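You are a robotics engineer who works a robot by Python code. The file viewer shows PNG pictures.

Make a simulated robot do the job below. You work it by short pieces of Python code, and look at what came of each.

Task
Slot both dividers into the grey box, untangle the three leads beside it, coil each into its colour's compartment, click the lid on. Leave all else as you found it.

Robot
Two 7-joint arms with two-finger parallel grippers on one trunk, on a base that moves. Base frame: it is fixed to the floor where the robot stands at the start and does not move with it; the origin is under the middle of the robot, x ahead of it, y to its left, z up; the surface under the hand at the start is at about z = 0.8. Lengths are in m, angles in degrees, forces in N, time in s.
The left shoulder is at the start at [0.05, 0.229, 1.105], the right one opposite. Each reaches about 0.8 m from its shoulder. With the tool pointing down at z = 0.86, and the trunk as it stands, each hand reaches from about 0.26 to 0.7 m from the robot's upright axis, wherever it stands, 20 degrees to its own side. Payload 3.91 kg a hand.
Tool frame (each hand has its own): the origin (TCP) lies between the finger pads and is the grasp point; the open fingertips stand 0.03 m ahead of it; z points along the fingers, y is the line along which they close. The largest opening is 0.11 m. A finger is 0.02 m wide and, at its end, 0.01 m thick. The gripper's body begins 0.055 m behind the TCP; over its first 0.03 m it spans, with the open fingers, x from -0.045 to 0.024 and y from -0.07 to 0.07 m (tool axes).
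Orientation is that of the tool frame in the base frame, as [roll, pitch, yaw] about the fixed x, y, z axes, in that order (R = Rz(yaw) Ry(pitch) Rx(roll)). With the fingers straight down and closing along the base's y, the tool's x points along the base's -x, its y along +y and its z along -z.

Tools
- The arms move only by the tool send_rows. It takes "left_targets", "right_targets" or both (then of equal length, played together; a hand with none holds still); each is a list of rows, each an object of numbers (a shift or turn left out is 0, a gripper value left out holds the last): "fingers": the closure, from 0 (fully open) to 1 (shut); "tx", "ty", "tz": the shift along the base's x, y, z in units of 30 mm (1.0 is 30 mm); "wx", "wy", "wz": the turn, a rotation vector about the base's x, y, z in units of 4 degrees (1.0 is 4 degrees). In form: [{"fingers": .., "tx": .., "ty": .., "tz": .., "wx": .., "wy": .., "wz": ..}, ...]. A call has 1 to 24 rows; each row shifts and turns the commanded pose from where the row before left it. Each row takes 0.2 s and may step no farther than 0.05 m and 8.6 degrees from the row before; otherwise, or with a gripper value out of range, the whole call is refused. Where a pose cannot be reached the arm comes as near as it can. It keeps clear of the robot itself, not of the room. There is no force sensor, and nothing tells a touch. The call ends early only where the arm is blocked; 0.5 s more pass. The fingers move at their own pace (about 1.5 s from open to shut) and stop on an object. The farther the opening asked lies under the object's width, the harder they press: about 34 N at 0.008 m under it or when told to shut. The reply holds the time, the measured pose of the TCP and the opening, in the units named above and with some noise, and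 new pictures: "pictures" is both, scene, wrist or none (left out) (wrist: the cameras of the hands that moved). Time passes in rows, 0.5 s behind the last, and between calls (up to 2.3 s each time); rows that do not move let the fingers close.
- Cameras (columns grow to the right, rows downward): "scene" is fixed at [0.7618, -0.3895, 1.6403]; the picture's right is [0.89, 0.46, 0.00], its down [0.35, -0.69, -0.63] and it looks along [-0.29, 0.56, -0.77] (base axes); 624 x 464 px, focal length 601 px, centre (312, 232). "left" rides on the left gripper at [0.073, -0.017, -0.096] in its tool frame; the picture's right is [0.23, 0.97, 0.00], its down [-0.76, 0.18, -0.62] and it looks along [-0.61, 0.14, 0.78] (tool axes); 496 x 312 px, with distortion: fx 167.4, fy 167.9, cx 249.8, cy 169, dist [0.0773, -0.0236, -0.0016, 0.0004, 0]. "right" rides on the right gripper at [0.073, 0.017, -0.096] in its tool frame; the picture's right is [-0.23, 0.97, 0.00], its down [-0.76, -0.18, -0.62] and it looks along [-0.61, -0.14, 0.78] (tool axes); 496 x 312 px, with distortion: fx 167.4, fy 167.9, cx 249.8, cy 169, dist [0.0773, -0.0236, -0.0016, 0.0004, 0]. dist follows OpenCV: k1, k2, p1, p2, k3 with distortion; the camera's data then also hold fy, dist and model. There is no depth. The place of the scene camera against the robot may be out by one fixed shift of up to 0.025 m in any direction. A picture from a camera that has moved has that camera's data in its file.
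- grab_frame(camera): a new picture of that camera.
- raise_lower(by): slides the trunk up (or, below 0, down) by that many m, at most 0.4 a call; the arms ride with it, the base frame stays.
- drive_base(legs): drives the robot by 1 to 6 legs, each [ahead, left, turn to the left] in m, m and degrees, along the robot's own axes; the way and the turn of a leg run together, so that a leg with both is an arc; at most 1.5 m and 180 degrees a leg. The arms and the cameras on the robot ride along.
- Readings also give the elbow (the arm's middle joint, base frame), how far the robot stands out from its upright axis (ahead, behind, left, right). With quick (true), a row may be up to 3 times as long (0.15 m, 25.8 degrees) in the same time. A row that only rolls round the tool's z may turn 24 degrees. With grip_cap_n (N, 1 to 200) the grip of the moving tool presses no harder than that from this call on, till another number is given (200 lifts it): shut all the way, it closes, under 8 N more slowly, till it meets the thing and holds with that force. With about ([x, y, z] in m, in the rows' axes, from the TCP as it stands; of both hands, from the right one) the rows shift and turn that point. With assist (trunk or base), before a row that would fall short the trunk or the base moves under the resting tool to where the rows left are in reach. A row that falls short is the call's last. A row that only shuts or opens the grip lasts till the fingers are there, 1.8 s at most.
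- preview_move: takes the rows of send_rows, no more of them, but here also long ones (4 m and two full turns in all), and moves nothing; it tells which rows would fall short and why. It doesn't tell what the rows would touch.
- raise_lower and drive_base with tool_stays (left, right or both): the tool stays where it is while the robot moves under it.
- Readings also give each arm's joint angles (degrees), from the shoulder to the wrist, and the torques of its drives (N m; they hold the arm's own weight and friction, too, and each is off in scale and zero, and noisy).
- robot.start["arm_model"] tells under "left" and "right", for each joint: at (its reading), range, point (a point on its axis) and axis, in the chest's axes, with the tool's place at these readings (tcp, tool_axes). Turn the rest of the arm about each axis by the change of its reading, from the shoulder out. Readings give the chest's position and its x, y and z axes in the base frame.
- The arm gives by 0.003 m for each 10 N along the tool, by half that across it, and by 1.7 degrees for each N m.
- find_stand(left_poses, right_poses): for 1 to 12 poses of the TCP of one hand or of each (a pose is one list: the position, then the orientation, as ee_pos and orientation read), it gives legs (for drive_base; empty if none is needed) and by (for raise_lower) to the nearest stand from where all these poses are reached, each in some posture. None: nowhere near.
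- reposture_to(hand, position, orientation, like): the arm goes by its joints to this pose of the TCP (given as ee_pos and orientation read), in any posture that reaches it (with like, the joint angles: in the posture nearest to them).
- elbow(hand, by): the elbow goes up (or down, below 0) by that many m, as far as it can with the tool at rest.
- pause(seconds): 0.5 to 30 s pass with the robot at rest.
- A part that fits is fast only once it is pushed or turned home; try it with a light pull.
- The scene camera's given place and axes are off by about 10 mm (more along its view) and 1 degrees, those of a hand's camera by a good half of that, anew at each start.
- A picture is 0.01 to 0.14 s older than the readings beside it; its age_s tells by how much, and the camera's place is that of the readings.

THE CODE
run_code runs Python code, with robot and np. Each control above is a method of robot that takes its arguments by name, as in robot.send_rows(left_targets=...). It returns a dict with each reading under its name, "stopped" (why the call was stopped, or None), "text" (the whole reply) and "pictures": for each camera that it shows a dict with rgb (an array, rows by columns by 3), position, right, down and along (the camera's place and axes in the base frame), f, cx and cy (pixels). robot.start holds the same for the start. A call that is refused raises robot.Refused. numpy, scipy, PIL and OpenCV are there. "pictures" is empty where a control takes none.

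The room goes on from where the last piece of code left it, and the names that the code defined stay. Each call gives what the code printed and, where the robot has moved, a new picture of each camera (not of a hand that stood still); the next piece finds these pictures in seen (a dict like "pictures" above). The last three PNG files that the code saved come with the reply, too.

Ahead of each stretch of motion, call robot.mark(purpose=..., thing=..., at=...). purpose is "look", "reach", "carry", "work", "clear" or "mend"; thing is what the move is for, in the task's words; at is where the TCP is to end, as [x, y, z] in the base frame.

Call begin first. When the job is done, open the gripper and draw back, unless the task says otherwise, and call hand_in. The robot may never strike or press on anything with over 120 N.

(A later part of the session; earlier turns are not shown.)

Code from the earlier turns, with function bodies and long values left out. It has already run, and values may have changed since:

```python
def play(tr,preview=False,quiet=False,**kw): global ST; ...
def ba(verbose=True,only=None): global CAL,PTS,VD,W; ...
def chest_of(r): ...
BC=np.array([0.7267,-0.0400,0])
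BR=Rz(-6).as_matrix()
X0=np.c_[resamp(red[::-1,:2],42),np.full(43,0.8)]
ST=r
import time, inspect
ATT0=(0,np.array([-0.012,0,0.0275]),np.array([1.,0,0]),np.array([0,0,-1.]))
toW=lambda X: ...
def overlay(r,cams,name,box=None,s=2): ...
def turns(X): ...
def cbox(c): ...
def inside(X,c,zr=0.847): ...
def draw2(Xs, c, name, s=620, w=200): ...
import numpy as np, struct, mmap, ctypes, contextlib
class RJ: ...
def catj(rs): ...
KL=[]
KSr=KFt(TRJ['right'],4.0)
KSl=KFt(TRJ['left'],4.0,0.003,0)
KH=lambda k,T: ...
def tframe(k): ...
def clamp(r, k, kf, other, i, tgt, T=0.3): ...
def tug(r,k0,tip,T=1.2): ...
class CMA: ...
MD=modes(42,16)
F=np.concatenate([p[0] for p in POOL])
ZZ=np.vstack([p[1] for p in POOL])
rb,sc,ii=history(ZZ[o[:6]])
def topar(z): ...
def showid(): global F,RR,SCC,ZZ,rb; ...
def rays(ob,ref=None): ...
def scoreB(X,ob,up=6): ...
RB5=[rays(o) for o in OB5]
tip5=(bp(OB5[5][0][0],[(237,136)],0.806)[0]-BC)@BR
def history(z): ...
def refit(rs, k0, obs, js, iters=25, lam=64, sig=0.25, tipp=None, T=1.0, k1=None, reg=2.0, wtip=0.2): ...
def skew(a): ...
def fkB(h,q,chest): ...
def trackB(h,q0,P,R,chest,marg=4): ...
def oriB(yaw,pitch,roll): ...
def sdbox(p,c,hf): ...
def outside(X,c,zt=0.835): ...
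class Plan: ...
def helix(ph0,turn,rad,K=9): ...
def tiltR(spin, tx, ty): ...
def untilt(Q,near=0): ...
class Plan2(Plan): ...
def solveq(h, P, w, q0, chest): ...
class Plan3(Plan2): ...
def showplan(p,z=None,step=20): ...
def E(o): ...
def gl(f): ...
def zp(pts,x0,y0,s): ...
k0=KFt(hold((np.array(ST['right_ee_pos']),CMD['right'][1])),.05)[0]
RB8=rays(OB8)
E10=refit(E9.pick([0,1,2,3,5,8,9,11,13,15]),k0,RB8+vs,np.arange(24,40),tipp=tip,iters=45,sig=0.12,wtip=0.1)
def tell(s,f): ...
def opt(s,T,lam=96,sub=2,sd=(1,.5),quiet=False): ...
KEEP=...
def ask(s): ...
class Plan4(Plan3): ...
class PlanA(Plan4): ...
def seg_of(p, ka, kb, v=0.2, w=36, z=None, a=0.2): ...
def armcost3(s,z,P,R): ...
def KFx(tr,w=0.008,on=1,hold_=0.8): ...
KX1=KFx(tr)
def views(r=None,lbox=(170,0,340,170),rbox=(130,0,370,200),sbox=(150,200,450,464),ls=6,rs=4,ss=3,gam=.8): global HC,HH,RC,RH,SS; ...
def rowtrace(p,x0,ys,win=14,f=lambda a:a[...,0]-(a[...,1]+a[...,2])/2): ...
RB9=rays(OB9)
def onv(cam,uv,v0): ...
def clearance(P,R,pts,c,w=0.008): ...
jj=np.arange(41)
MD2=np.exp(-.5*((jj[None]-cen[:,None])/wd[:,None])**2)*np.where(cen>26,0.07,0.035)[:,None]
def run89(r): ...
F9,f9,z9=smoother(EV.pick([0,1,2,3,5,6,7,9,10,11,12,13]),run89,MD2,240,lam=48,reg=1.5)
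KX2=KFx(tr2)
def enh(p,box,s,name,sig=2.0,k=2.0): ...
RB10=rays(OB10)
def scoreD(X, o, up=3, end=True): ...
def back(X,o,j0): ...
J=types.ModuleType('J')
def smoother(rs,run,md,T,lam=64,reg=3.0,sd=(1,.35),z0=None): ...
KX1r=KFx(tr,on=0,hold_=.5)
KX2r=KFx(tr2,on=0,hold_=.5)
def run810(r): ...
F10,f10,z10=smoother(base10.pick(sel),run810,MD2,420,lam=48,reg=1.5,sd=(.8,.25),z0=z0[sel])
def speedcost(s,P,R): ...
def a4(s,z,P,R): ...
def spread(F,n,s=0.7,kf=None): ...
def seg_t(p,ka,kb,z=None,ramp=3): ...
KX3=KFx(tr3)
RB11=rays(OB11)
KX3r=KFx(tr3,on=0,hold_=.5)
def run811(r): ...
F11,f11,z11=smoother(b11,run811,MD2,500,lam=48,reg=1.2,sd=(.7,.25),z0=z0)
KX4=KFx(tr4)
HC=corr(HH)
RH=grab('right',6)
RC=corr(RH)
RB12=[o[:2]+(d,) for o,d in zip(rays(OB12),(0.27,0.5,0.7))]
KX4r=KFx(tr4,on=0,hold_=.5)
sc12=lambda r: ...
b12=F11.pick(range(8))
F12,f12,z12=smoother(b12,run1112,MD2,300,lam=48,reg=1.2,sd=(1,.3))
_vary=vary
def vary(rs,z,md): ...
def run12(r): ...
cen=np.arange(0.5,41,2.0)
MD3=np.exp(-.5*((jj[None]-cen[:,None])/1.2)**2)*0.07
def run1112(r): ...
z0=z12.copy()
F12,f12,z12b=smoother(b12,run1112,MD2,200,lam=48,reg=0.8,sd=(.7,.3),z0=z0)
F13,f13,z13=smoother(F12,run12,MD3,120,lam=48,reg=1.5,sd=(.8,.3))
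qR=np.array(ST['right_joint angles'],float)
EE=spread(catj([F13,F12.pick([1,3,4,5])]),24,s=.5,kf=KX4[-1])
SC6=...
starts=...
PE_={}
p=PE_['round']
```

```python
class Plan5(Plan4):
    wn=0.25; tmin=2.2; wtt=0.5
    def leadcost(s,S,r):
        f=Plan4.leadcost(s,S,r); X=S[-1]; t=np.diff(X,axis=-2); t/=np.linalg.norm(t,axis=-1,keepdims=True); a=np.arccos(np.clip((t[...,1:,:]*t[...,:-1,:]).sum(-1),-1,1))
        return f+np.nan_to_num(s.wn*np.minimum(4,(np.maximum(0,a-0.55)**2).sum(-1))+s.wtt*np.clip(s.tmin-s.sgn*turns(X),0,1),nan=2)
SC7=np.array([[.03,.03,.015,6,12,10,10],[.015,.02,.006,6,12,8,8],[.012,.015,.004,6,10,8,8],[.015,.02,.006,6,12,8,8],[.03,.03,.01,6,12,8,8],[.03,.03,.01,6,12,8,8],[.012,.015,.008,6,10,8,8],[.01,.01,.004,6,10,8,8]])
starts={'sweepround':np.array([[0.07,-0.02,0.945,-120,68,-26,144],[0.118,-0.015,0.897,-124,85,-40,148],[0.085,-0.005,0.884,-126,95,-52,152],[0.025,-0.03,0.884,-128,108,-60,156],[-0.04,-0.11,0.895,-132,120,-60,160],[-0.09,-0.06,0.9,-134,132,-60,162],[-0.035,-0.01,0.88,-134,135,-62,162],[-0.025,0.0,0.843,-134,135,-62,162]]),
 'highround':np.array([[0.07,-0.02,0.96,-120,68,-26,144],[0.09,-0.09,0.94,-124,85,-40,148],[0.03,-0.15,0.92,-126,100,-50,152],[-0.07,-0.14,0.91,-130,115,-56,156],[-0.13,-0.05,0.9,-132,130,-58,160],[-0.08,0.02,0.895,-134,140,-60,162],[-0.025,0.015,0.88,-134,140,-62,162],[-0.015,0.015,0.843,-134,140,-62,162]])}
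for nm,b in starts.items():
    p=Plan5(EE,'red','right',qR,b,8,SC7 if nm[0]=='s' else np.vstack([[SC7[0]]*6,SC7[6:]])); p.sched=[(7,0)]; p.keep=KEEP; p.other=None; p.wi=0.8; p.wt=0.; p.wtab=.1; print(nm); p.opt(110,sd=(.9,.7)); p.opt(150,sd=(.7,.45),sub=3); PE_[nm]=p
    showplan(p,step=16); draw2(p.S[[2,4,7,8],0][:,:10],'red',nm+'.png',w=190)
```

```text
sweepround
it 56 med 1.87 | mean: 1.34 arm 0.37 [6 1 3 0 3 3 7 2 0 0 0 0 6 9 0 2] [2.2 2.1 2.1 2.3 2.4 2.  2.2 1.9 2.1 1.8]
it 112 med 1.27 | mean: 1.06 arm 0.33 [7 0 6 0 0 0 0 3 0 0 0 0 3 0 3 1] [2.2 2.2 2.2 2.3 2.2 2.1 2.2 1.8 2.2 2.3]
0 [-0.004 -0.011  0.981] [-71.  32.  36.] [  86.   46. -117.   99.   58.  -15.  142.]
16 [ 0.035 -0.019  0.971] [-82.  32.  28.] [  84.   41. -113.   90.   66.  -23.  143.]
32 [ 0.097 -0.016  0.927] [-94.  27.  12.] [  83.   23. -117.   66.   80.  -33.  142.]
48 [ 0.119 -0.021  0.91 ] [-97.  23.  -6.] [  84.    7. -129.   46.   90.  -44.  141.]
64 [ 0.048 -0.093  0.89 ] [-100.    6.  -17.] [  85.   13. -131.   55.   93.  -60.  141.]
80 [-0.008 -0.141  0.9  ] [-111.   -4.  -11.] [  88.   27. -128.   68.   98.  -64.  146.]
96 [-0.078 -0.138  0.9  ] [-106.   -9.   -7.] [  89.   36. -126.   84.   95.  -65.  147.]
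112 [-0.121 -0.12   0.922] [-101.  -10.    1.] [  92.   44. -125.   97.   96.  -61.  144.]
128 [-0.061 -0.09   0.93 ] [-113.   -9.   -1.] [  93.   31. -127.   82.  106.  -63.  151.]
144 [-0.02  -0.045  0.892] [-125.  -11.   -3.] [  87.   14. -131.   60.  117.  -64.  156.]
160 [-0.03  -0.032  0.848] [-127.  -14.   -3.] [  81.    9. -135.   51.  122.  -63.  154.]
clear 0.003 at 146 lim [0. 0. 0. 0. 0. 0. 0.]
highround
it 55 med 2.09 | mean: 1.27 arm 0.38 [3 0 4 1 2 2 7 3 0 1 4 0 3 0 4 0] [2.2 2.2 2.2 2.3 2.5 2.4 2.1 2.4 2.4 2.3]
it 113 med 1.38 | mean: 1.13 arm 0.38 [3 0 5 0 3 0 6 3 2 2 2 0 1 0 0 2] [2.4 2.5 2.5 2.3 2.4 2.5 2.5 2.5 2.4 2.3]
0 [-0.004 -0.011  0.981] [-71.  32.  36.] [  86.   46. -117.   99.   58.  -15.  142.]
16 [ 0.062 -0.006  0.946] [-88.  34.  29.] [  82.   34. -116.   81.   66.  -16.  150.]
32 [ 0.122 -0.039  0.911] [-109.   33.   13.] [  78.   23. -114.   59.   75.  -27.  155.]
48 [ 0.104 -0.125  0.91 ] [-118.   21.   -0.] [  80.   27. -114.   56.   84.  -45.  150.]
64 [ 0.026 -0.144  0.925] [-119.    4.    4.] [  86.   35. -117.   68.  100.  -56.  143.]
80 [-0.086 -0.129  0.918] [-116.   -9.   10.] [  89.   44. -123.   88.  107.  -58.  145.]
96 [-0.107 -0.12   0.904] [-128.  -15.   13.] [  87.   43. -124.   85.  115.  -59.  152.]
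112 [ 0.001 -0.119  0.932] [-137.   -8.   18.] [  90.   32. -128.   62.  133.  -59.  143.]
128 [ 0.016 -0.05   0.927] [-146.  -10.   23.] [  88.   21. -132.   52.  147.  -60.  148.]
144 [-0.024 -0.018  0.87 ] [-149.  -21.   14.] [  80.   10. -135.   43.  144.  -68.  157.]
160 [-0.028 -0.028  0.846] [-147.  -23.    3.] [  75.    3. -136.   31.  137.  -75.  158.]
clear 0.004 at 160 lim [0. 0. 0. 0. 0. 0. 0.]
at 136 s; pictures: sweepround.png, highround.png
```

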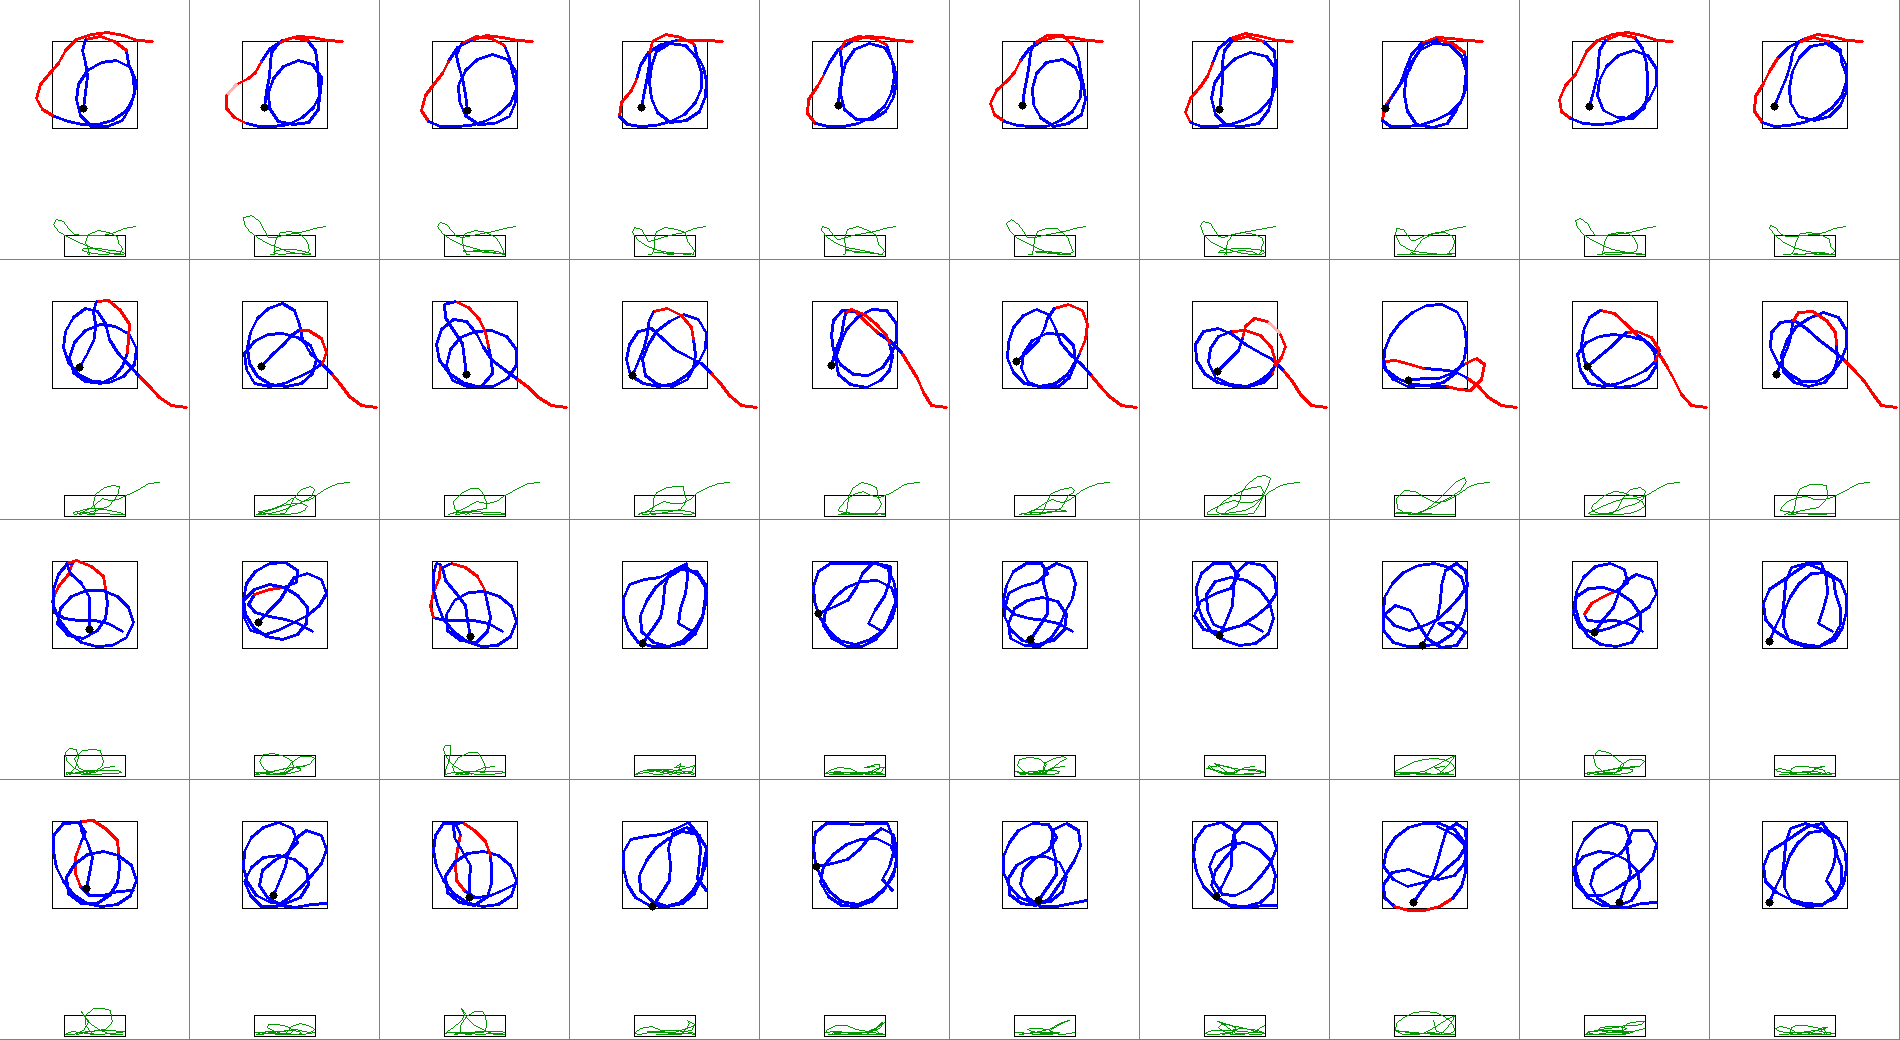

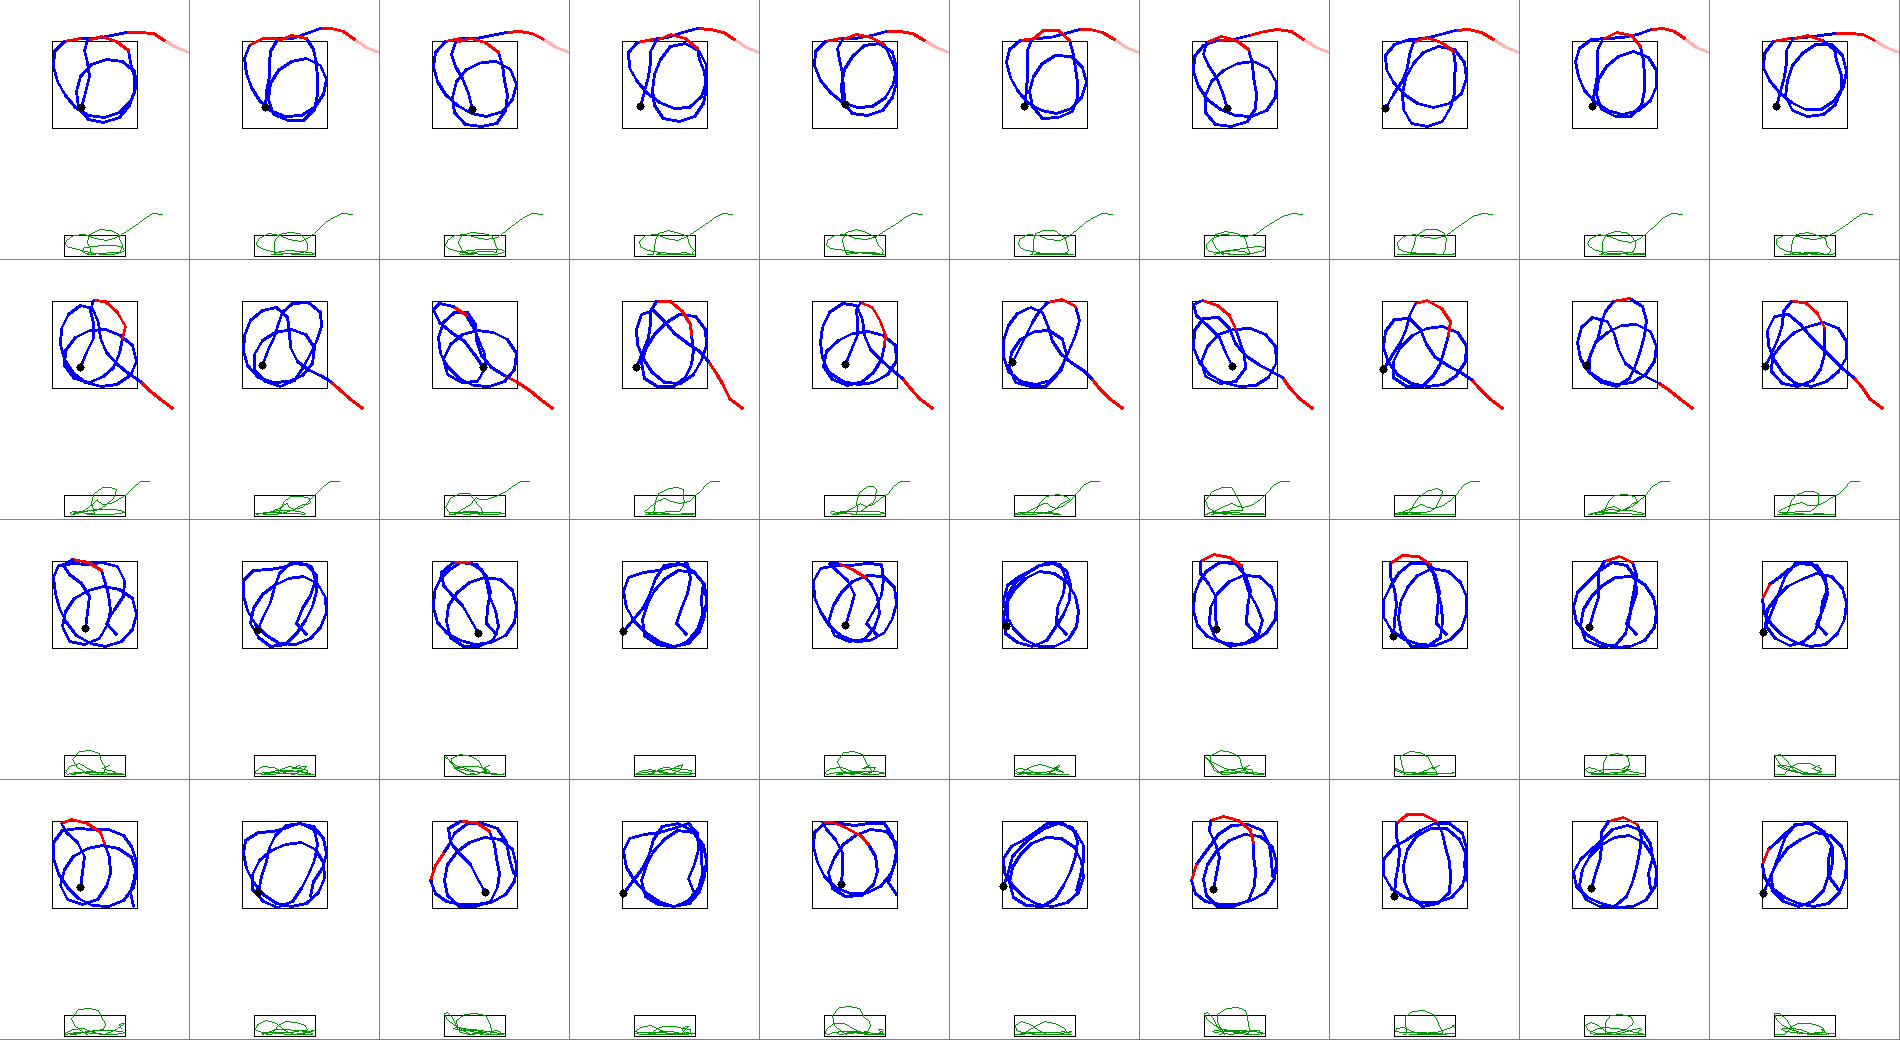

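```python
class Plan6(Plan5):
    mask=np.ones(43)
    def out(s,X,zt): return Plan5.out(s,X,zt)*s.mask[-X.shape[-2]:]
b=np.array([[0.04,-0.04,0.965,-120,68,-26,146],[0.05,-0.11,0.95,-124,85,-40,150],[0.0,-0.15,0.93,-126,100,-50,152],[-0.08,-0.13,0.915,-130,112,-56,154],[-0.11,-0.08,0.905,-130,122,-58,156],[-0.05,-0.05,0.905,-132,135,-60,156],[-0.028,-0.025,0.875,-134,140,-64,158],[-0.028,-0.025,0.845,-134,138,-68,158]])
p=Plan6(EE,'red','right',qR,b,7.2,np.vstack([[SC7[0]]*6,SC7[6:]])); p.mask=np.r_[np.ones(32),np.zeros(8)+.05,np.ones(3)]; p.sched=[(7,0)]; p.keep=KEEP; p.other=None; p.wi=0.8; p.wt=0.; p.wtab=.1; p.wn=.4; p.tmin=2.4
p.opt(110,sd=(.8,.6)); p.opt(150,sd=(.6,.4),sub=3); PE_['top']=p; print((~inside(p.S[-1,0][:,:32],'red')).sum(-1))
showplan(p,step=16); draw2(p.S[[2,4,7,8],0][:,:10],'red','a.png',w=190)
```

```text
it 59 med 1.66 | mean: 1.22 arm 0.32 [ 9  4 11  4  6  5  3  4  5  3  8  4 10  3  4  4] [2.1 2.5 1.8 2.4 2.3 2.4 2.3 2.4 1.5 2.3]
it 119 med 1.15 | mean: 0.97 arm 0.28 [ 4  2  2  3  4  5  3 10  3  2  8  2 18  4  4  3] [2.4 2.3 2.5 2.3 2.4 2.3 2.4 1.8 2.5 2.4]
[ 0  0  0  0  0  1  0  7  0  0  4  2 13  0  0  0  0  0  0  0  0  0  4  1]
0 [-0.004 -0.011  0.981] [-71.  32.  36.] [  86.   46. -117.   99.   58.  -15.  142.]
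16 [ 0.007 -0.035  0.999] [-84.  34.  34.] [  86.   50. -114.  100.   62.  -17.  148.]
32 [ 0.031 -0.11   0.981] [-101.   34.   21.] [  83.   53. -109.   94.   66.  -27.  151.]
48 [ 0.041 -0.155  0.925] [-116.   26.   10.] [  81.   47. -112.   81.   77.  -35.  154.]
64 [ 0.003 -0.097  0.919] [-122.   16.   16.] [  88.   41. -123.   85.   95.  -33.  157.]
80 [-0.048 -0.055  0.925] [-122.    4.   21.] [  93.   38. -129.   90.  111.  -35.  153.]
96 [-0.005 -0.08   0.916] [-131.    7.   22.] [  90.   37. -128.   78.  121.  -36.  147.]
112 [ 0.016 -0.068  0.897] [-143.    7.   23.] [  87.   31. -130.   69.  132.  -35.  151.]
128 [-0.001 -0.02   0.863] [-146.   -3.   19.] [  82.   20. -130.   59.  133.  -44.  159.]
144 [ 0.001 -0.036  0.843] [-146.   -6.   11.] [  78.   17. -126.   51.  124.  -53.  161.]
clear 0.002 at 144 lim [0. 0. 0. 0. 0. 0. 0.]
at 136 s; pictures: a.png
```

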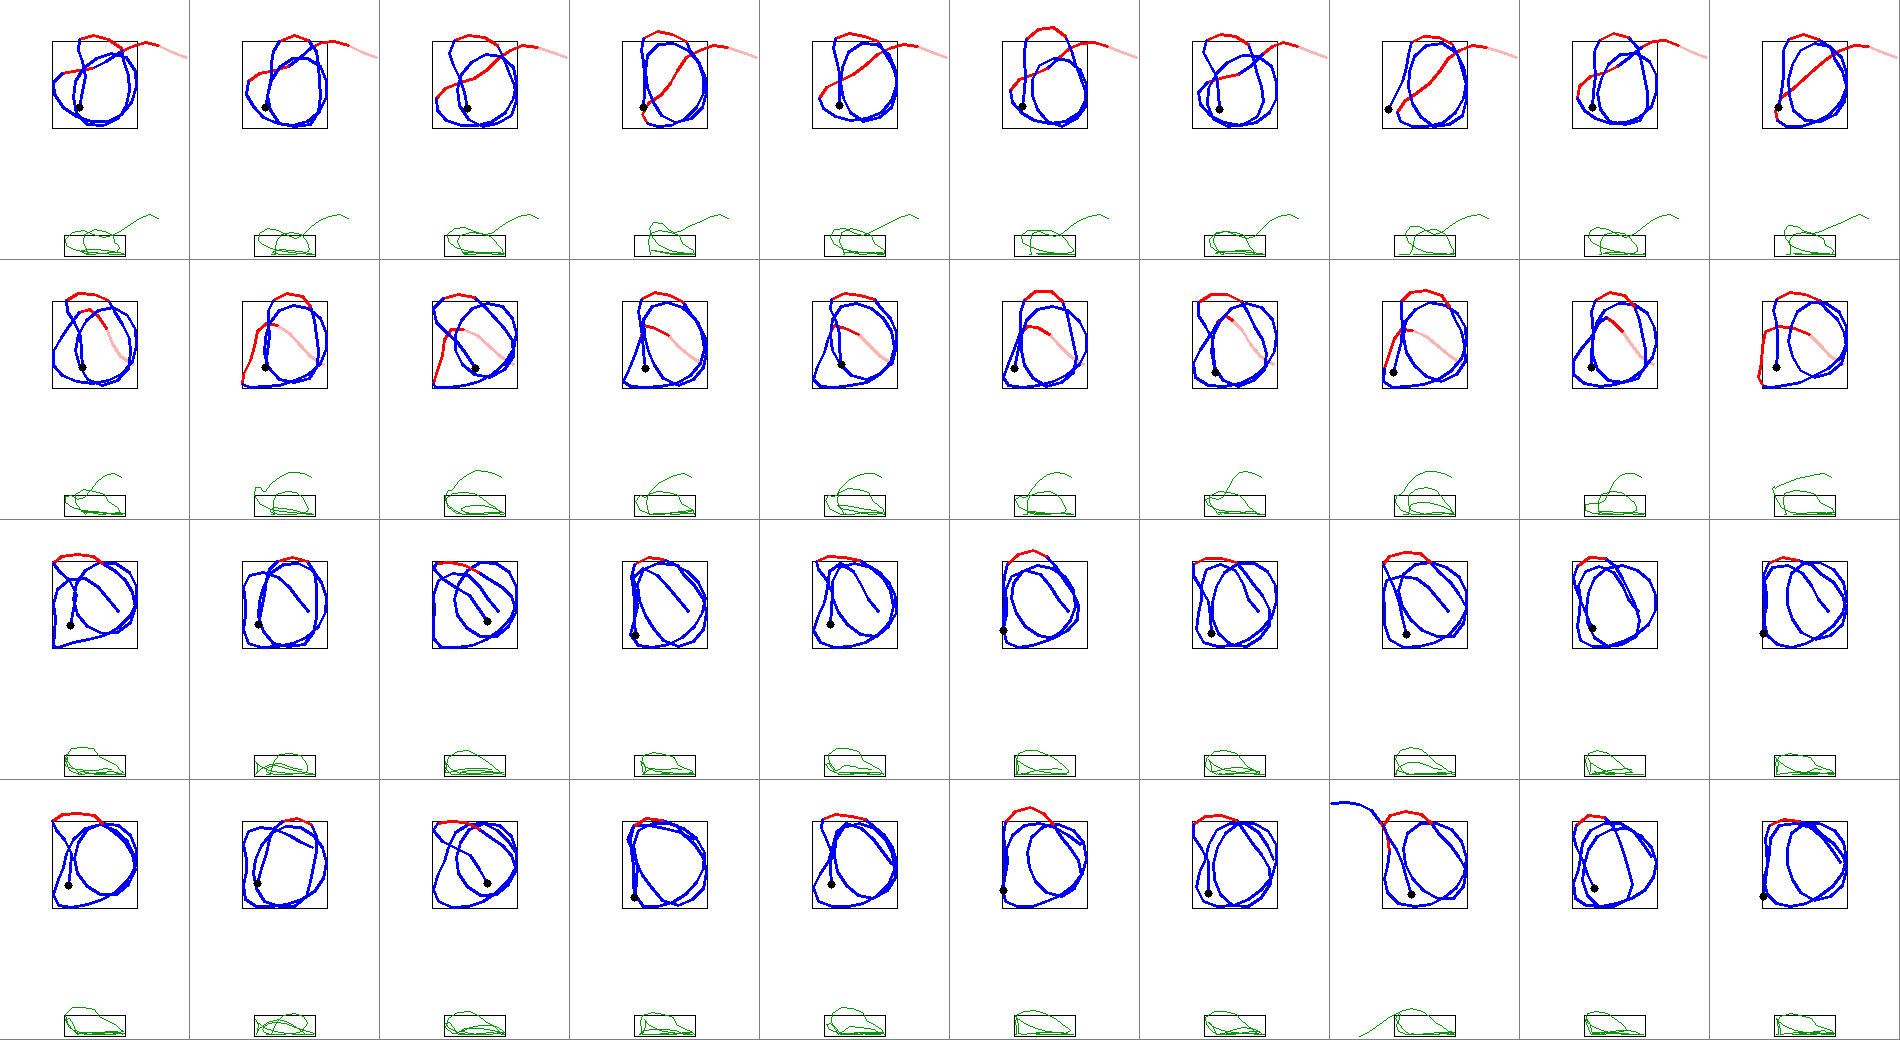

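```python
p=PE_['top']; p.opt(200,sd=(.5,.35),sub=4); print((~inside(p.S[-1,0][:,:32],'red')).sum(-1)); showplan(p,step=16)
r=play({'right':seg_t(p,0,p.n)},preview=True)
```

```text
it 186 med 1.07 | mean: 1.00 arm 0.27 [12  3  0  3  4  5  7  4  3  3  4  2  7  3  4  6] [2.2 2.4 2.5 2.3 2.4 2.3 2.4 2.4 2.4 2.4]
[10  0  0  0  0  1  4  0  0  0  0  2  5  0  2  3  0  0  2  0  0  0  3  0]
0 [-0.004 -0.011  0.981] [-71.  32.  36.] [  86.   46. -117.   99.   58.  -15.  142.]
16 [ 0.01  -0.034  0.997] [-84.  33.  31.] [  84.   49. -110.   99.   65.  -22.  144.]
32 [ 0.049 -0.112  0.981] [-101.   35.   21.] [  84.   50. -110.   89.   72.  -26.  146.]
48 [ 0.065 -0.153  0.95 ] [-112.   30.   13.] [  87.   46. -118.   80.   80.  -29.  150.]
64 [ 0.009 -0.101  0.937] [-118.   17.   18.] [  91.   43. -124.   85.   98.  -33.  150.]
80 [-0.058 -0.053  0.931] [-122.    2.   21.] [  94.   39. -129.   91.  111.  -38.  153.]
96 [-0.028 -0.082  0.915] [-133.    5.   18.] [  93.   37. -131.   84.  114.  -36.  159.]
112 [ 0.026 -0.078  0.894] [-139.   12.   17.] [  89.   30. -133.   72.  119.  -30.  159.]
128 [ 0.019 -0.016  0.863] [-137.    4.   14.] [  84.   17. -132.   60.  124.  -38.  158.]
144 [ 0.007 -0.036  0.843] [-141.   -2.   11.] [  80.   17. -130.   54.  125.  -47.  158.]
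clear 0.002 at 144 lim [0. 0. 0. 0. 0. 0. 0.]
36 rows: every row is in reach
at 136 s; pictures: scene
```

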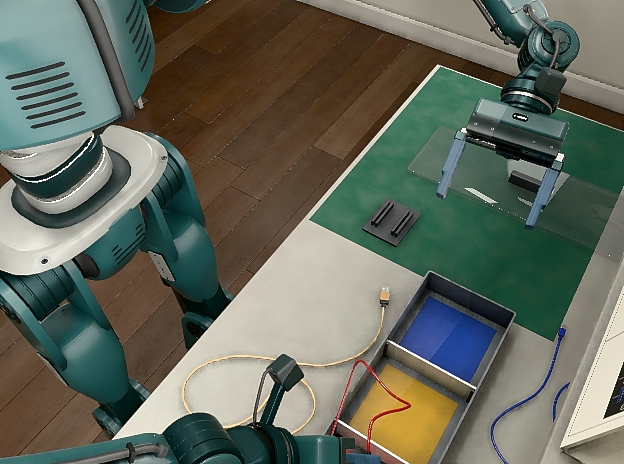

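```python
pE=p; tr5=seg_t(pE,0,88); print(len(tr5[0])-1)
robot.mark(purpose='work',thing='red lead',at=tr5[0][-1].tolist())
play({'right':tr5})
KX5=KFx(tr5); EE5=EE.pick(range(24)); EE5.run(KX5)
views(lbox=(200,30,300,140),ls=8,rbox=(100,0,380,220),rs=4); draw2(EE5.X.reshape(3,8,-1,3)[:2],'red','c.png')
```

```text
24
t 141.0 stopped None
right [0.6484, -0.229, 0.9274] [-171.1, -15.9, 53.5] open 0.0083 err mm [-0.5  0.8  3.4] deg [0.3 0.  0.1]
   J [85.1, 41.1, -115.5, 89.6, 101.3, -48.0, 160.8] T [11.59, 0.19, 8.14, -0.88, -0.1, 0.5, 0.0] elb [0.4382, -0.4603, 1.2512]
at 141 s; pictures: scene, right, a.png, b.png, c.png
```

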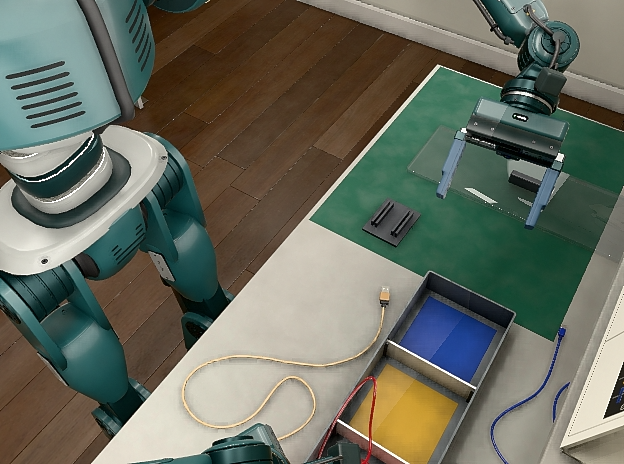

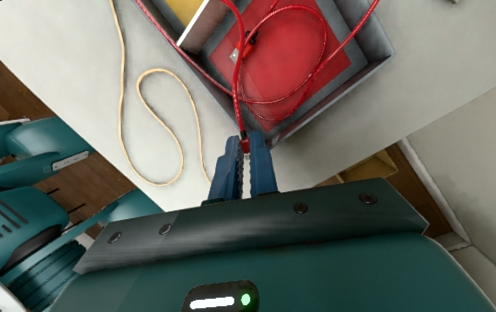

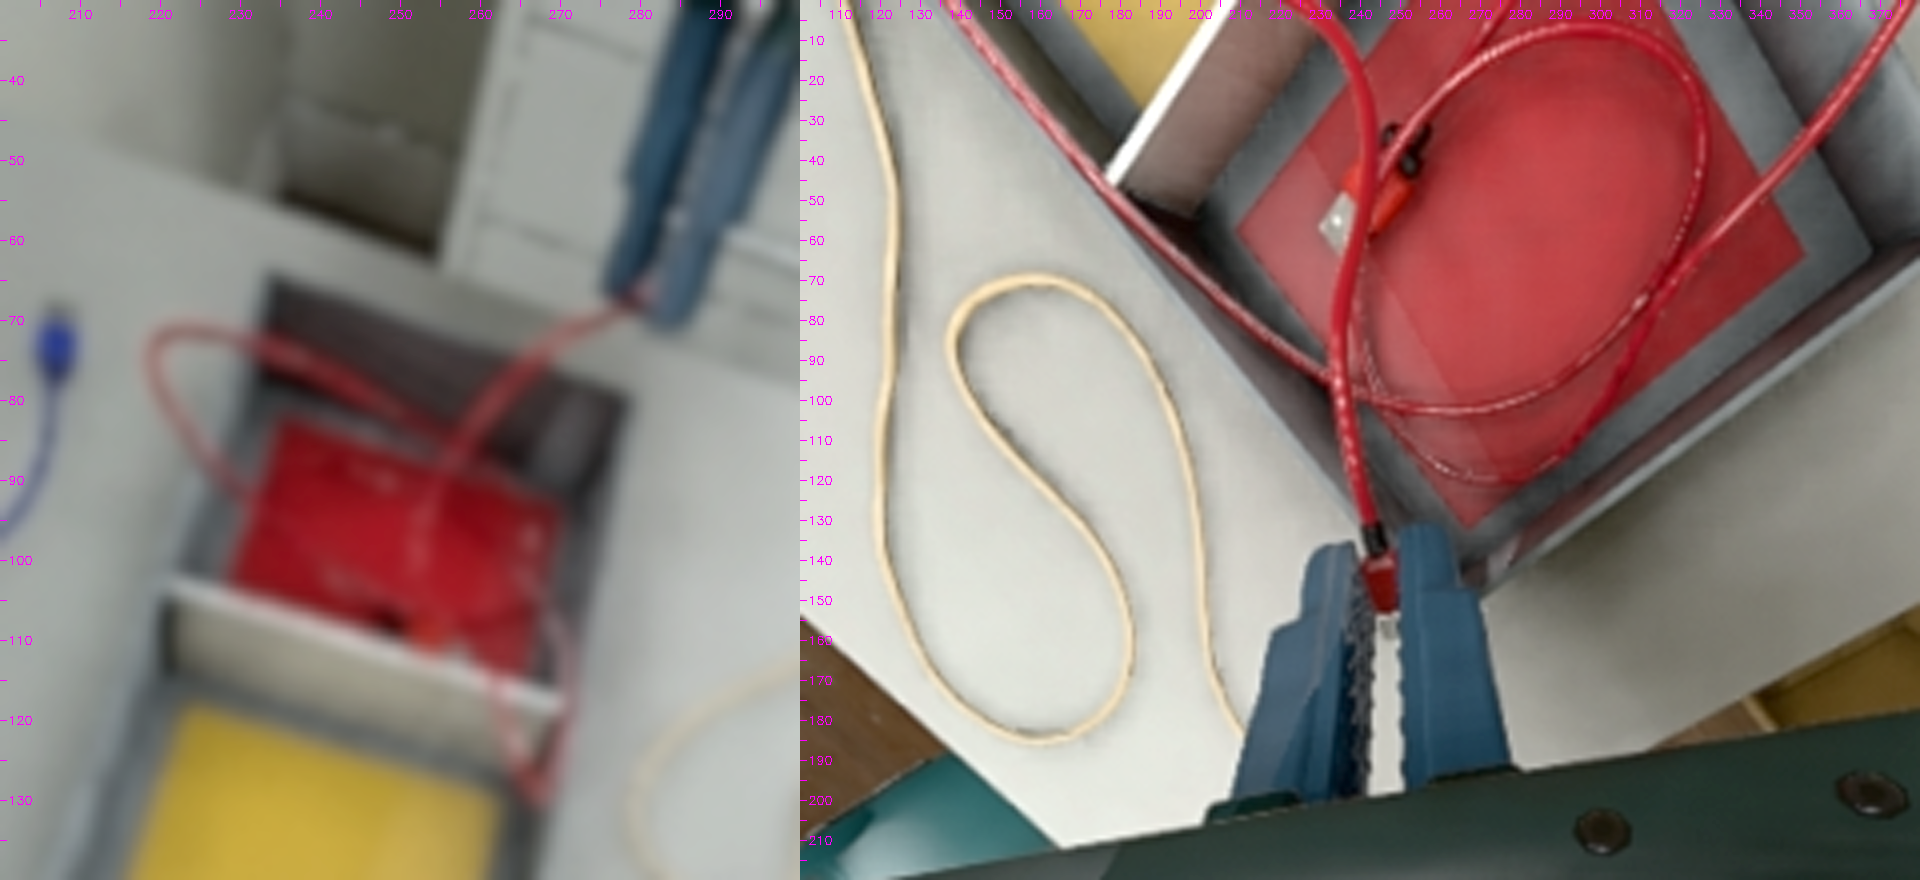

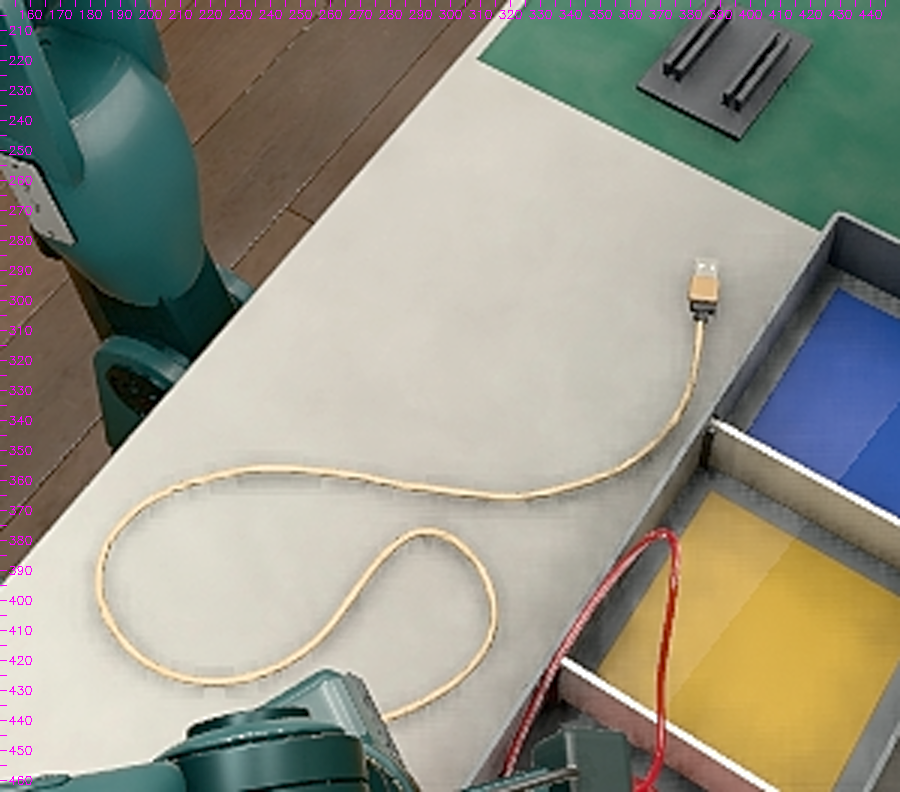

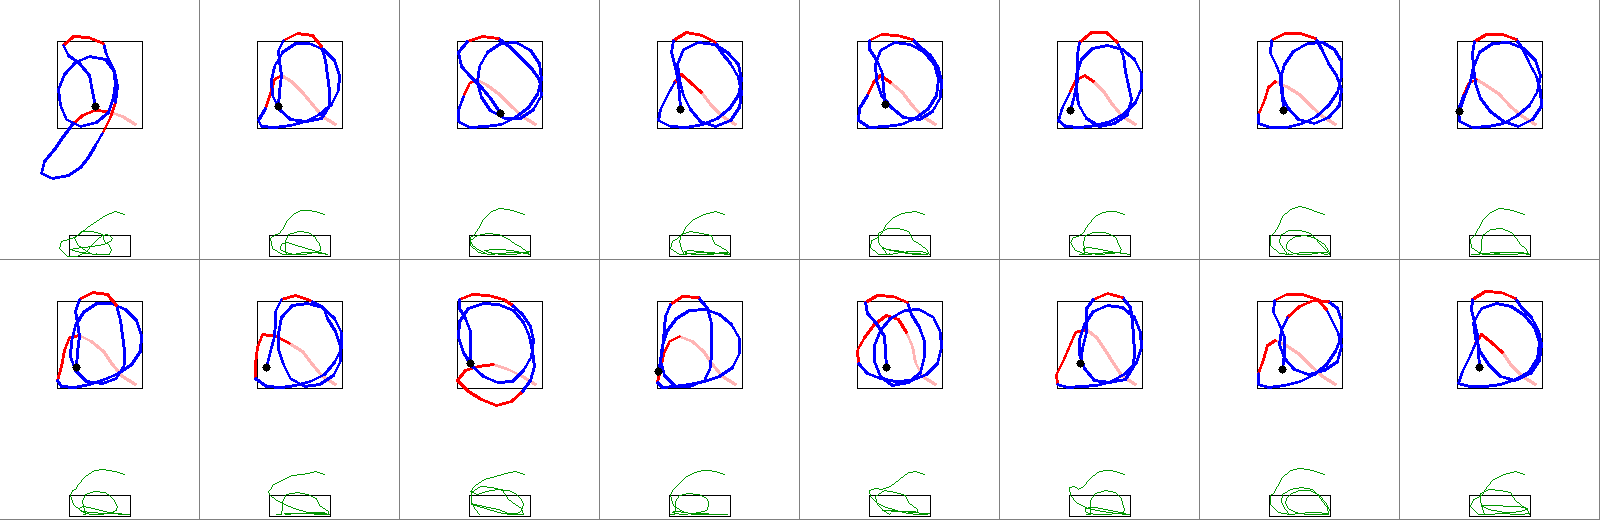

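```python
R13=zp([(1372,520),(1350,450),(1337,370),(1345,290),(1365,200),(1366,110),(1335,35),(1295,0),(945,0),(1020,90),(1110,190),(1200,280),(1290,355),(1380,402),(1470,410),(1560,380),(1640,305),(1690,220),(1703,130),(1670,60),(1590,28),(1510,45),(1440,100),(1385,170),(1358,260),(1360,350),(1400,425),(1460,472),(1520,480),(1580,440),(1640,330),(1700,250),(1790,160),(1860,70),(1910,0),(1505,0),(1460,65),(1405,140),(1335,235)],100-200,0,4)
L13=zp([(630,300),(570,332),(510,385),(455,450),(427,510),(430,590),(470,660),(505,730),(535,797),(560,740),(570,660),(530,580),(420,415),(330,372),(250,342),(185,330),(153,355),(175,420),(240,490),(385,620),(455,655)],200,30,8)
S13=zp([(660,770),(663,680),(672,590),(672,545),(662,535),(630,555),(590,610),(555,670),(510,765)],150,200,3)
OB13=[(RC,R13),(HC,L13),(W['S'],S13)]; RB13=[o[:2]+(d,) for o,d in zip(rays(OB13),(0.22,0.5,0.7))]
def assign(X,o,end,up=8):
    cam,D,dep=o; u=np.linspace(0,len(X)-1,(len(X)-1)*up+1); Xd=np.c_[[np.interp(u,np.arange(len(X)),X[:,k]) for k in range(3)]].T; r=Xd-cam; r/=np.linalg.norm(r,axis=1,keepdims=True); e=2-2*r@D.T
    A=[e[:,0]]
    for k in range(1,len(D)): A.append(np.r_[9,np.minimum.accumulate(A[-1])[:-1]]+e[:,k])
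    j=len(u)-1 if end else A[-1].argmin(); out=[j]
    for k in range(len(D)-2,-1,-1): j=A[k][:max(j,1)].argmin(); out.append(j)
    return u[out[::-1]]
def recon(X,obs,ends,kf,h=0.0254,c='red',iters=25,wp=0.06,ws=0.25):
    # X: starting shape (box frame); Gauss-Newton on the node positions
    X0_=toW(X); X=X0_.copy(); N=len(X); I3=np.eye(3); P,R=tframe(kf); pins=toW(np.array([P+R@ATT0[1],P+R@(ATT0[1]+ATT0[2]*h)])); D2=np.diff(np.eye(N),2,axis=0); D3=np.diff(np.eye(N),3,axis=0)
    for it in range(iters):
        A=[];b=[]; res=[]
        for o,end in zip(obs,ends):
            u=assign(X,o,end); i=np.minimum(u.astype(int),N-2); f=u-i; rr=[]
            for k in range(len(u)):
                p=X[i[k]]*(1-f[k])+X[i[k]+1]*f[k]; d=o[1][k]; t=X[i[k]+1]-X[i[k]]; n=np.cross(d,t); n/=np.linalg.norm(n)+1e-12; n2=np.cross(d,n); w=0.3/np.linalg.norm(p-o[0]).clip(.2,.7); rr.append(n@(o[0]-p))
                for m,ww in ((n,w),(n2,w*(1 if end and k==len(u)-1 else .25))):
                    row=np.zeros((N,3)); row[i[k]]=m*(1-f[k]); row[i[k]+1]=m*f[k]; e=m@(o[0]-p); ww=ww/np.sqrt(1+(e/.006)**2); A.append(row.ravel()*ww); b.append(e*ww)
            res.append(np.sqrt(np.mean(np.square(rr)))*1000)
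        e=np.diff(X,axis=0); l=np.linalg.norm(e,axis=1)
        for k in range(N-1): row=np.zeros((N,3)); row[k+1]=e[k]/l[k]; row[k]=-row[k+1]; A.append(row.ravel()*3); b.append((h-l[k])*3)
        for k in range(N):
            zf=0.8055 if abs(((X[k]-BC)@BR)[0])<.072 else .80
            if X[k,2]<zf or k==N-1 and X[k,2]<.82: row=np.zeros((N,3)); row[k,2]=3; A.append(row.ravel()); b.append((zf-X[k,2])*3)
        A=np.vstack([np.array(A),np.kron(np.eye(N)[:2],I3)*3,np.kron(np.eye(N),I3)*wp,np.kron(D3,I3)*ws]); b=np.r_[b,(pins-X[:2]).ravel()*3,(X0_-X).ravel()*wp,-(D3@X).ravel()*ws]
        X=X+0.6*np.linalg.solve(A.T@A+0.003*np.eye(3*N),A.T@b).reshape(N,3)
    return (X-BC)@BR,np.round(res,1),np.linalg.norm(np.diff(X,axis=0),axis=1).sum().round(3)
RB8o=[RB8[0],RB8[1],RB8[2]]; RB9o=[RB9[0],(RB9[1][0],RB9[1][1][[0,1,2,3,7,6,5,4]],.5),RB9[2]]
STAGES=[(E10.X[5],RB8o,[1,1,0],k0),(F9.X[5],RB9o,[1,0,0],KX1[-1]),(F10.X[3],RB10,[1,0],KX2[-1]),(F11.X[1],RB11,[1,0],KX3[-1]),(F13.X[5],RB12,[1,1,0],KX4[-1])]
for h in (0.0254,0.026):
    REC=[]
    for X,obs,ends,kf in STAGES: Xr,res,L=recon(X,obs,ends,kf,h); REC.append(Xr); print(h,res,L)
    Xs=REC[-1].copy(); P,R=tframe(KX5[-1]); Xs[:12]+=np.linspace(1,0,12)[:,None]*(P+R@ATT0[1]-Xs[0]); Xr,res,L=recon(Xs,RB13,[1,1,0],KX5[-1],h,wp=.02,iters=50); REC.append(Xr); print(h,res,L)
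    if h==0.0254: REC0=REC
draw2(np.array([REC0,REC]),'red','a.png',s=900,w=320)
```

```text
0.0254 [5.2 0.9 0.5] 1.068
0.0254 [0.6 1.7 2.3] 1.066
0.0254 [0.8 7.5] 1.068
0.0254 [1.3 1. ] 1.067
0.0254 [0.6 1.6 2.6] 1.065
0.0254 [0.7 1.7 4.1] 1.066
0.026 [4.4 0.8 0.5] 1.091
0.026 [0.5 2.6 2.8] 1.091
0.026 [0.8 7.5] 1.092
0.026 [1.5 1.1] 1.091
0.026 [0.8 1.6 1.9] 1.087
0.026 [0.7 1.7 4.1] 1.09
at 141 s; pictures: a.png
```

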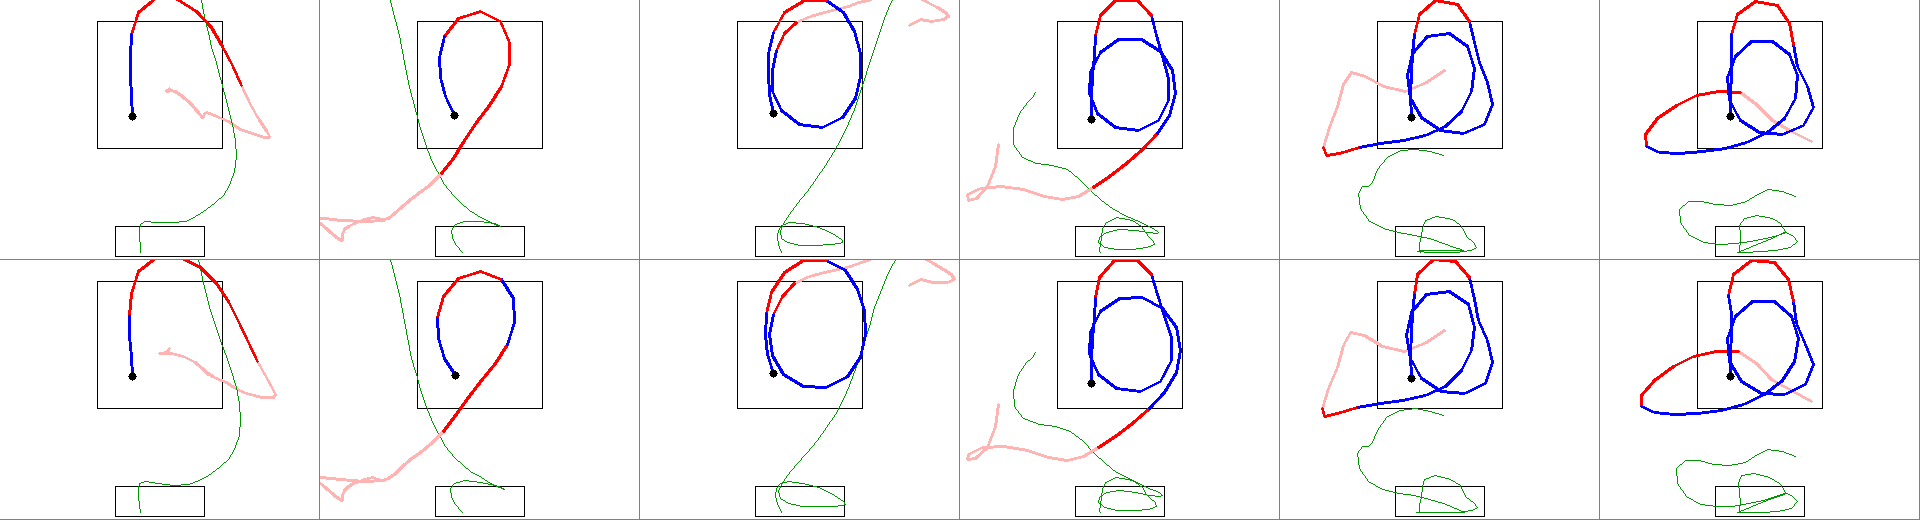

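```python
s_=inspect.getsource(recon).replace("        A=np.vstack([np.array(A)","""        Xb=(X-BC)@BR
        for k in range(N-1):
            for ax,w0,zr in [(0,-.0715,.8495),(0,.0715,.8495),(1,-.2124,.8495),(1,-.0708,.8465),(1,.0708,.8465),(1,.2124,.8495)]:
                a0,a1=Xb[k,ax]-w0,Xb[k+1,ax]-w0
                if a0*a1<0:
                    f=a0/(a0-a1); p=Xb[k]*(1-f)+Xb[k+1]*f
                    if abs(p[1-ax])<(.214,.073)[ax] and p[2]<zr+.001 and rim: row=np.zeros((N,3)); row[k,2]=2*(1-f); row[k+1,2]=2*f; A.append(row.ravel()); b.append((zr-p[2])*2)
        A=np.vstack([np.array(A)""").replace("ws=0.25","ws=0.25,rim=True"); exec(s_)
REC=[]
for X,obs,ends,kf in STAGES: Xr,res,L=recon(X,obs,ends,kf,0.0256); REC.append(Xr); print(res,L)
Xs=REC[-1].copy(); P,R=tframe(KX5[-1]); Xs[:12]+=np.linspace(1,0,12)[:,None]*(P+R@ATT0[1]-Xs[0]); Xr,res,L=recon(Xs,RB13,[1,1,0],KX5[-1],0.0256,wp=.03,iters=50); REC.append(Xr); print(res,L)
draw2(np.array([REC]),'red','a.png',s=800,w=320); print(((REC[-1]-cbox('red')*[1,1,0])[:20]).round(3).tolist())
KID=np.r_[0,0,0,1,0,0,0,1,0,0,0,1,0,0.]
def nudge(r,Xt,k0_,T=0.3,k1_=None):
    X0_=r.n('x').copy(); Xt=Xt-[0,0,.8]; n=int(T/0.05); r.n('pm1')[:]=1; r.n('pm1')[:,:2]=0; r.n('sm1')[:]=0
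    r.n('pp1')[:]=X0_
    for u in np.arange(1,n*2+1)/(n*2):
        Y=X0_+u*(Xt-X0_); e=np.diff(Y,axis=1); r.n('pp1')[:]=Y; r.run(KH(k0_,.05),KH(KID,.05))
    r.free(1); r.n('v')[:]=0; r.n('anc')[:]=0
XHELD=rb.Xheld[0].copy(); zrest=ZZ[np.argmin(F)][8:24].copy()
def mk(z,X=None):
    EI=np.clip(1.9e-3*np.exp(.35*z[:,0]),5e-4,3.4e-3); mu=np.clip(1.0*np.exp(.45*z[:,4]),.2,3)
    par=np.c_[EI,EI*18*np.exp(.6*z[:,1]),0.35*np.exp(.4*z[:,2]),np.minimum(np.exp(.45*z[:,3]),4.5e-3/EI),mu,np.clip(.15+.2*z[:,5],0,.85),np.clip(.5+.6*z[:,6],0,1.5)]
    r=RJ((X0-BC)@BR if X is None else X,par); r.g('mus')[:]=np.clip(mu*np.exp(.4*z[:,7]),.1,3); r.g('damp')[:]=1-J.DT*np.clip(3*np.exp(.5*z[:,8]),.5,25); r.n('rf')[:,:r.N-1]*=np.exp(.8*z[:,9:10]); r.n('rf')[:,r.N-1]*=np.exp(.6*z[:,10]); return r
KX5r=KFx(tr5,on=0,hold_=.5)
SEGS=[(KX1r,lambda X:[scoreD(X,RB9o[0]),scoreB(X,RB9o[1:])]),(KX2r,lambda X:[scoreD(X,RB10[0]),back(X,RB10[0],20)]),(KX3r,lambda X:[scoreD(X,RB11[0]),scoreD(X,RB11[1],end=False)]),(KX4r,lambda X:[scoreD(X,RB12[0]),(scoreD(X,RB12[1])+scoreD(X,RB12[2],end=False))/2]),(KX5r,lambda X:[scoreD(X,RB13[0]),(scoreD(X,RB13[1])+scoreD(X,RB13[2],end=False))/2])]
def shoot(z):
    r=mk(z).pin(0,ATT0); r.n('O0')[:,:41,0]+=0.05*(zrest*.5+z[:,11:27]*.7)@MD; r.n('Oi')[:]=r.n('O0'); r.g('h')[:]=0.0255; lift=[];dr=[];pr=[]; rms=lambda A,B:np.sqrt(((A-B)**2).sum(2).mean(1))*1000
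    for j,(k,ob) in enumerate(zip(KL,RB5)):
        r.run(k[np.r_[0:len(k)-1:1.5,len(k)-1].astype(int)])
        if j==5: tug(r,k[-1],tip5,0.6)
        lift.append(scoreB(r.X,ob))
    clamp(r,1,KSl[0],KSr[0],np.full(len(z),29),lambda p,t,d:(np.array([-0.012,0,0.0])-t*[1,0,1]*0.0127,t*[1,0,1]/np.linalg.norm(t*[1,0,1],axis=1,keepdims=True),None)); r.run(KSr[::2],KSl[::2]); nudge(r,XHELD,KSr[-1],.15); r.run(KH(KSr[-1],.6))
    for k,(K,f) in enumerate(SEGS):
        nudge(r,REC[k],K[0],.2); r.run(KH(K[0],.5)); dr.append(rms(r.X,REC[k])); r.run(K); pr.append(np.mean(f(r.X),0))
    nudge(r,REC[5],K[-1],.2); r.run(KH(K[-1],.5)); dr.append(rms(r.X,REC[5]))
    return r,[np.nan_to_num(np.array(a).T,nan=200) for a in (lift,dr,pr)]
es=CMA(np.zeros(27),1,160); POOL2=[]
def idloop2(T,sd):
    t0=time.time()
    while time.time()-t0<T:
        es.sig*=np.interp(time.time()-t0,[0,T],sd)/es.sd.mean(); z=es.ask(); r,(a,b,c)=shoot(z); f=np.log(a+3)@[1,1,1,.5,.2,1]*.7+np.log(b+5).sum(1)+np.log(c+3).sum(1)*1.5+0.01*(z**2).sum(1); tell(es,f); o=np.argsort(f)[:8]; POOL2.append((f[o],z[o],r.pick(o)))
    j=o[0]; m=mk(es.m[None]); print(es.it,f[j].round(2),np.median(f).round(2),a[j].round(),b[j].round(),c[j].round(),(m.par[0]*[1000,1,1,1,1,1,1]).round(3),es.m[7:11].round(1))
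for sd in ((1,.9),(.9,.8),(.8,.7),(.7,.6)): idloop2(110,sd)
```

```text
[4.7 0.9 0.5] 1.075
[0.9 2.1 2.5] 1.074
[1.9 7.5] 1.075
[1.2 0.9] 1.075
[0.6 1.7 2.1] 1.072
[0.6 2.  4. ] 1.072
[[-0.063, -0.057, 0.895], [-0.051, -0.035, 0.902], [-0.039, -0.013, 0.905], [-0.021, 0.004, 0.898], [-0.008, 0.022, 0.886], [-0.007, 0.046, 0.88], [-0.011, 0.071, 0.884], [-0.019, 0.094, 0.891], [-0.033, 0.116, 0.894], [-0.05, 0.131, 0.883], [-0.065, 0.129, 0.862], [-0.071, 0.11, 0.846], [-0.07, 0.084, 0.844], [-0.067, 0.059, 0.848], [-0.063, 0.034, 0.852], [-0.057, 0.009, 0.851], [-0.047, -0.013, 0.844], [-0.032, -0.03, 0.833], [-0.011, -0.041, 0.822], [0.013, -0.042, 0.813]]
19 48.9 51.26 [ 4. 10. 11. 10. 26. 22.] [14. 22. 15. 18. 10. 11.] [13. 15. 12. 19. 19.] [2.687 0.011 0.456 0.592 0.834 0.192 0.   ] [ 0.3  0.7 -0.6  0.7]
39 47.71 49.7 [ 4.  7.  7.  8. 30. 15.] [11. 21. 12. 20. 13. 11.] [14. 10. 13. 17. 20.] [3.4   0.012 0.527 0.49  0.766 0.193 0.   ] [-0.   0.8 -1.1  0.4]
59 46.69 48.76 [ 5.  7.  6. 14. 20.  8.] [10. 19. 13. 19. 11. 10.] [11.  7. 14. 18. 19.] [3.4   0.012 0.569 0.445 0.647 0.227 0.   ] [-0.5  0.6  0.6 -0. ]
79 46.05 47.28 [ 3.  8.  9.  9. 31.  9.] [ 9. 13. 14. 19. 12. 11.] [11.  7. 15. 11. 13.] [3.4   0.012 0.646 0.476 0.637 0.259 0.   ] [-0.1  1.   0.5  0.1]
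at 141 s; pictures: a.png
```

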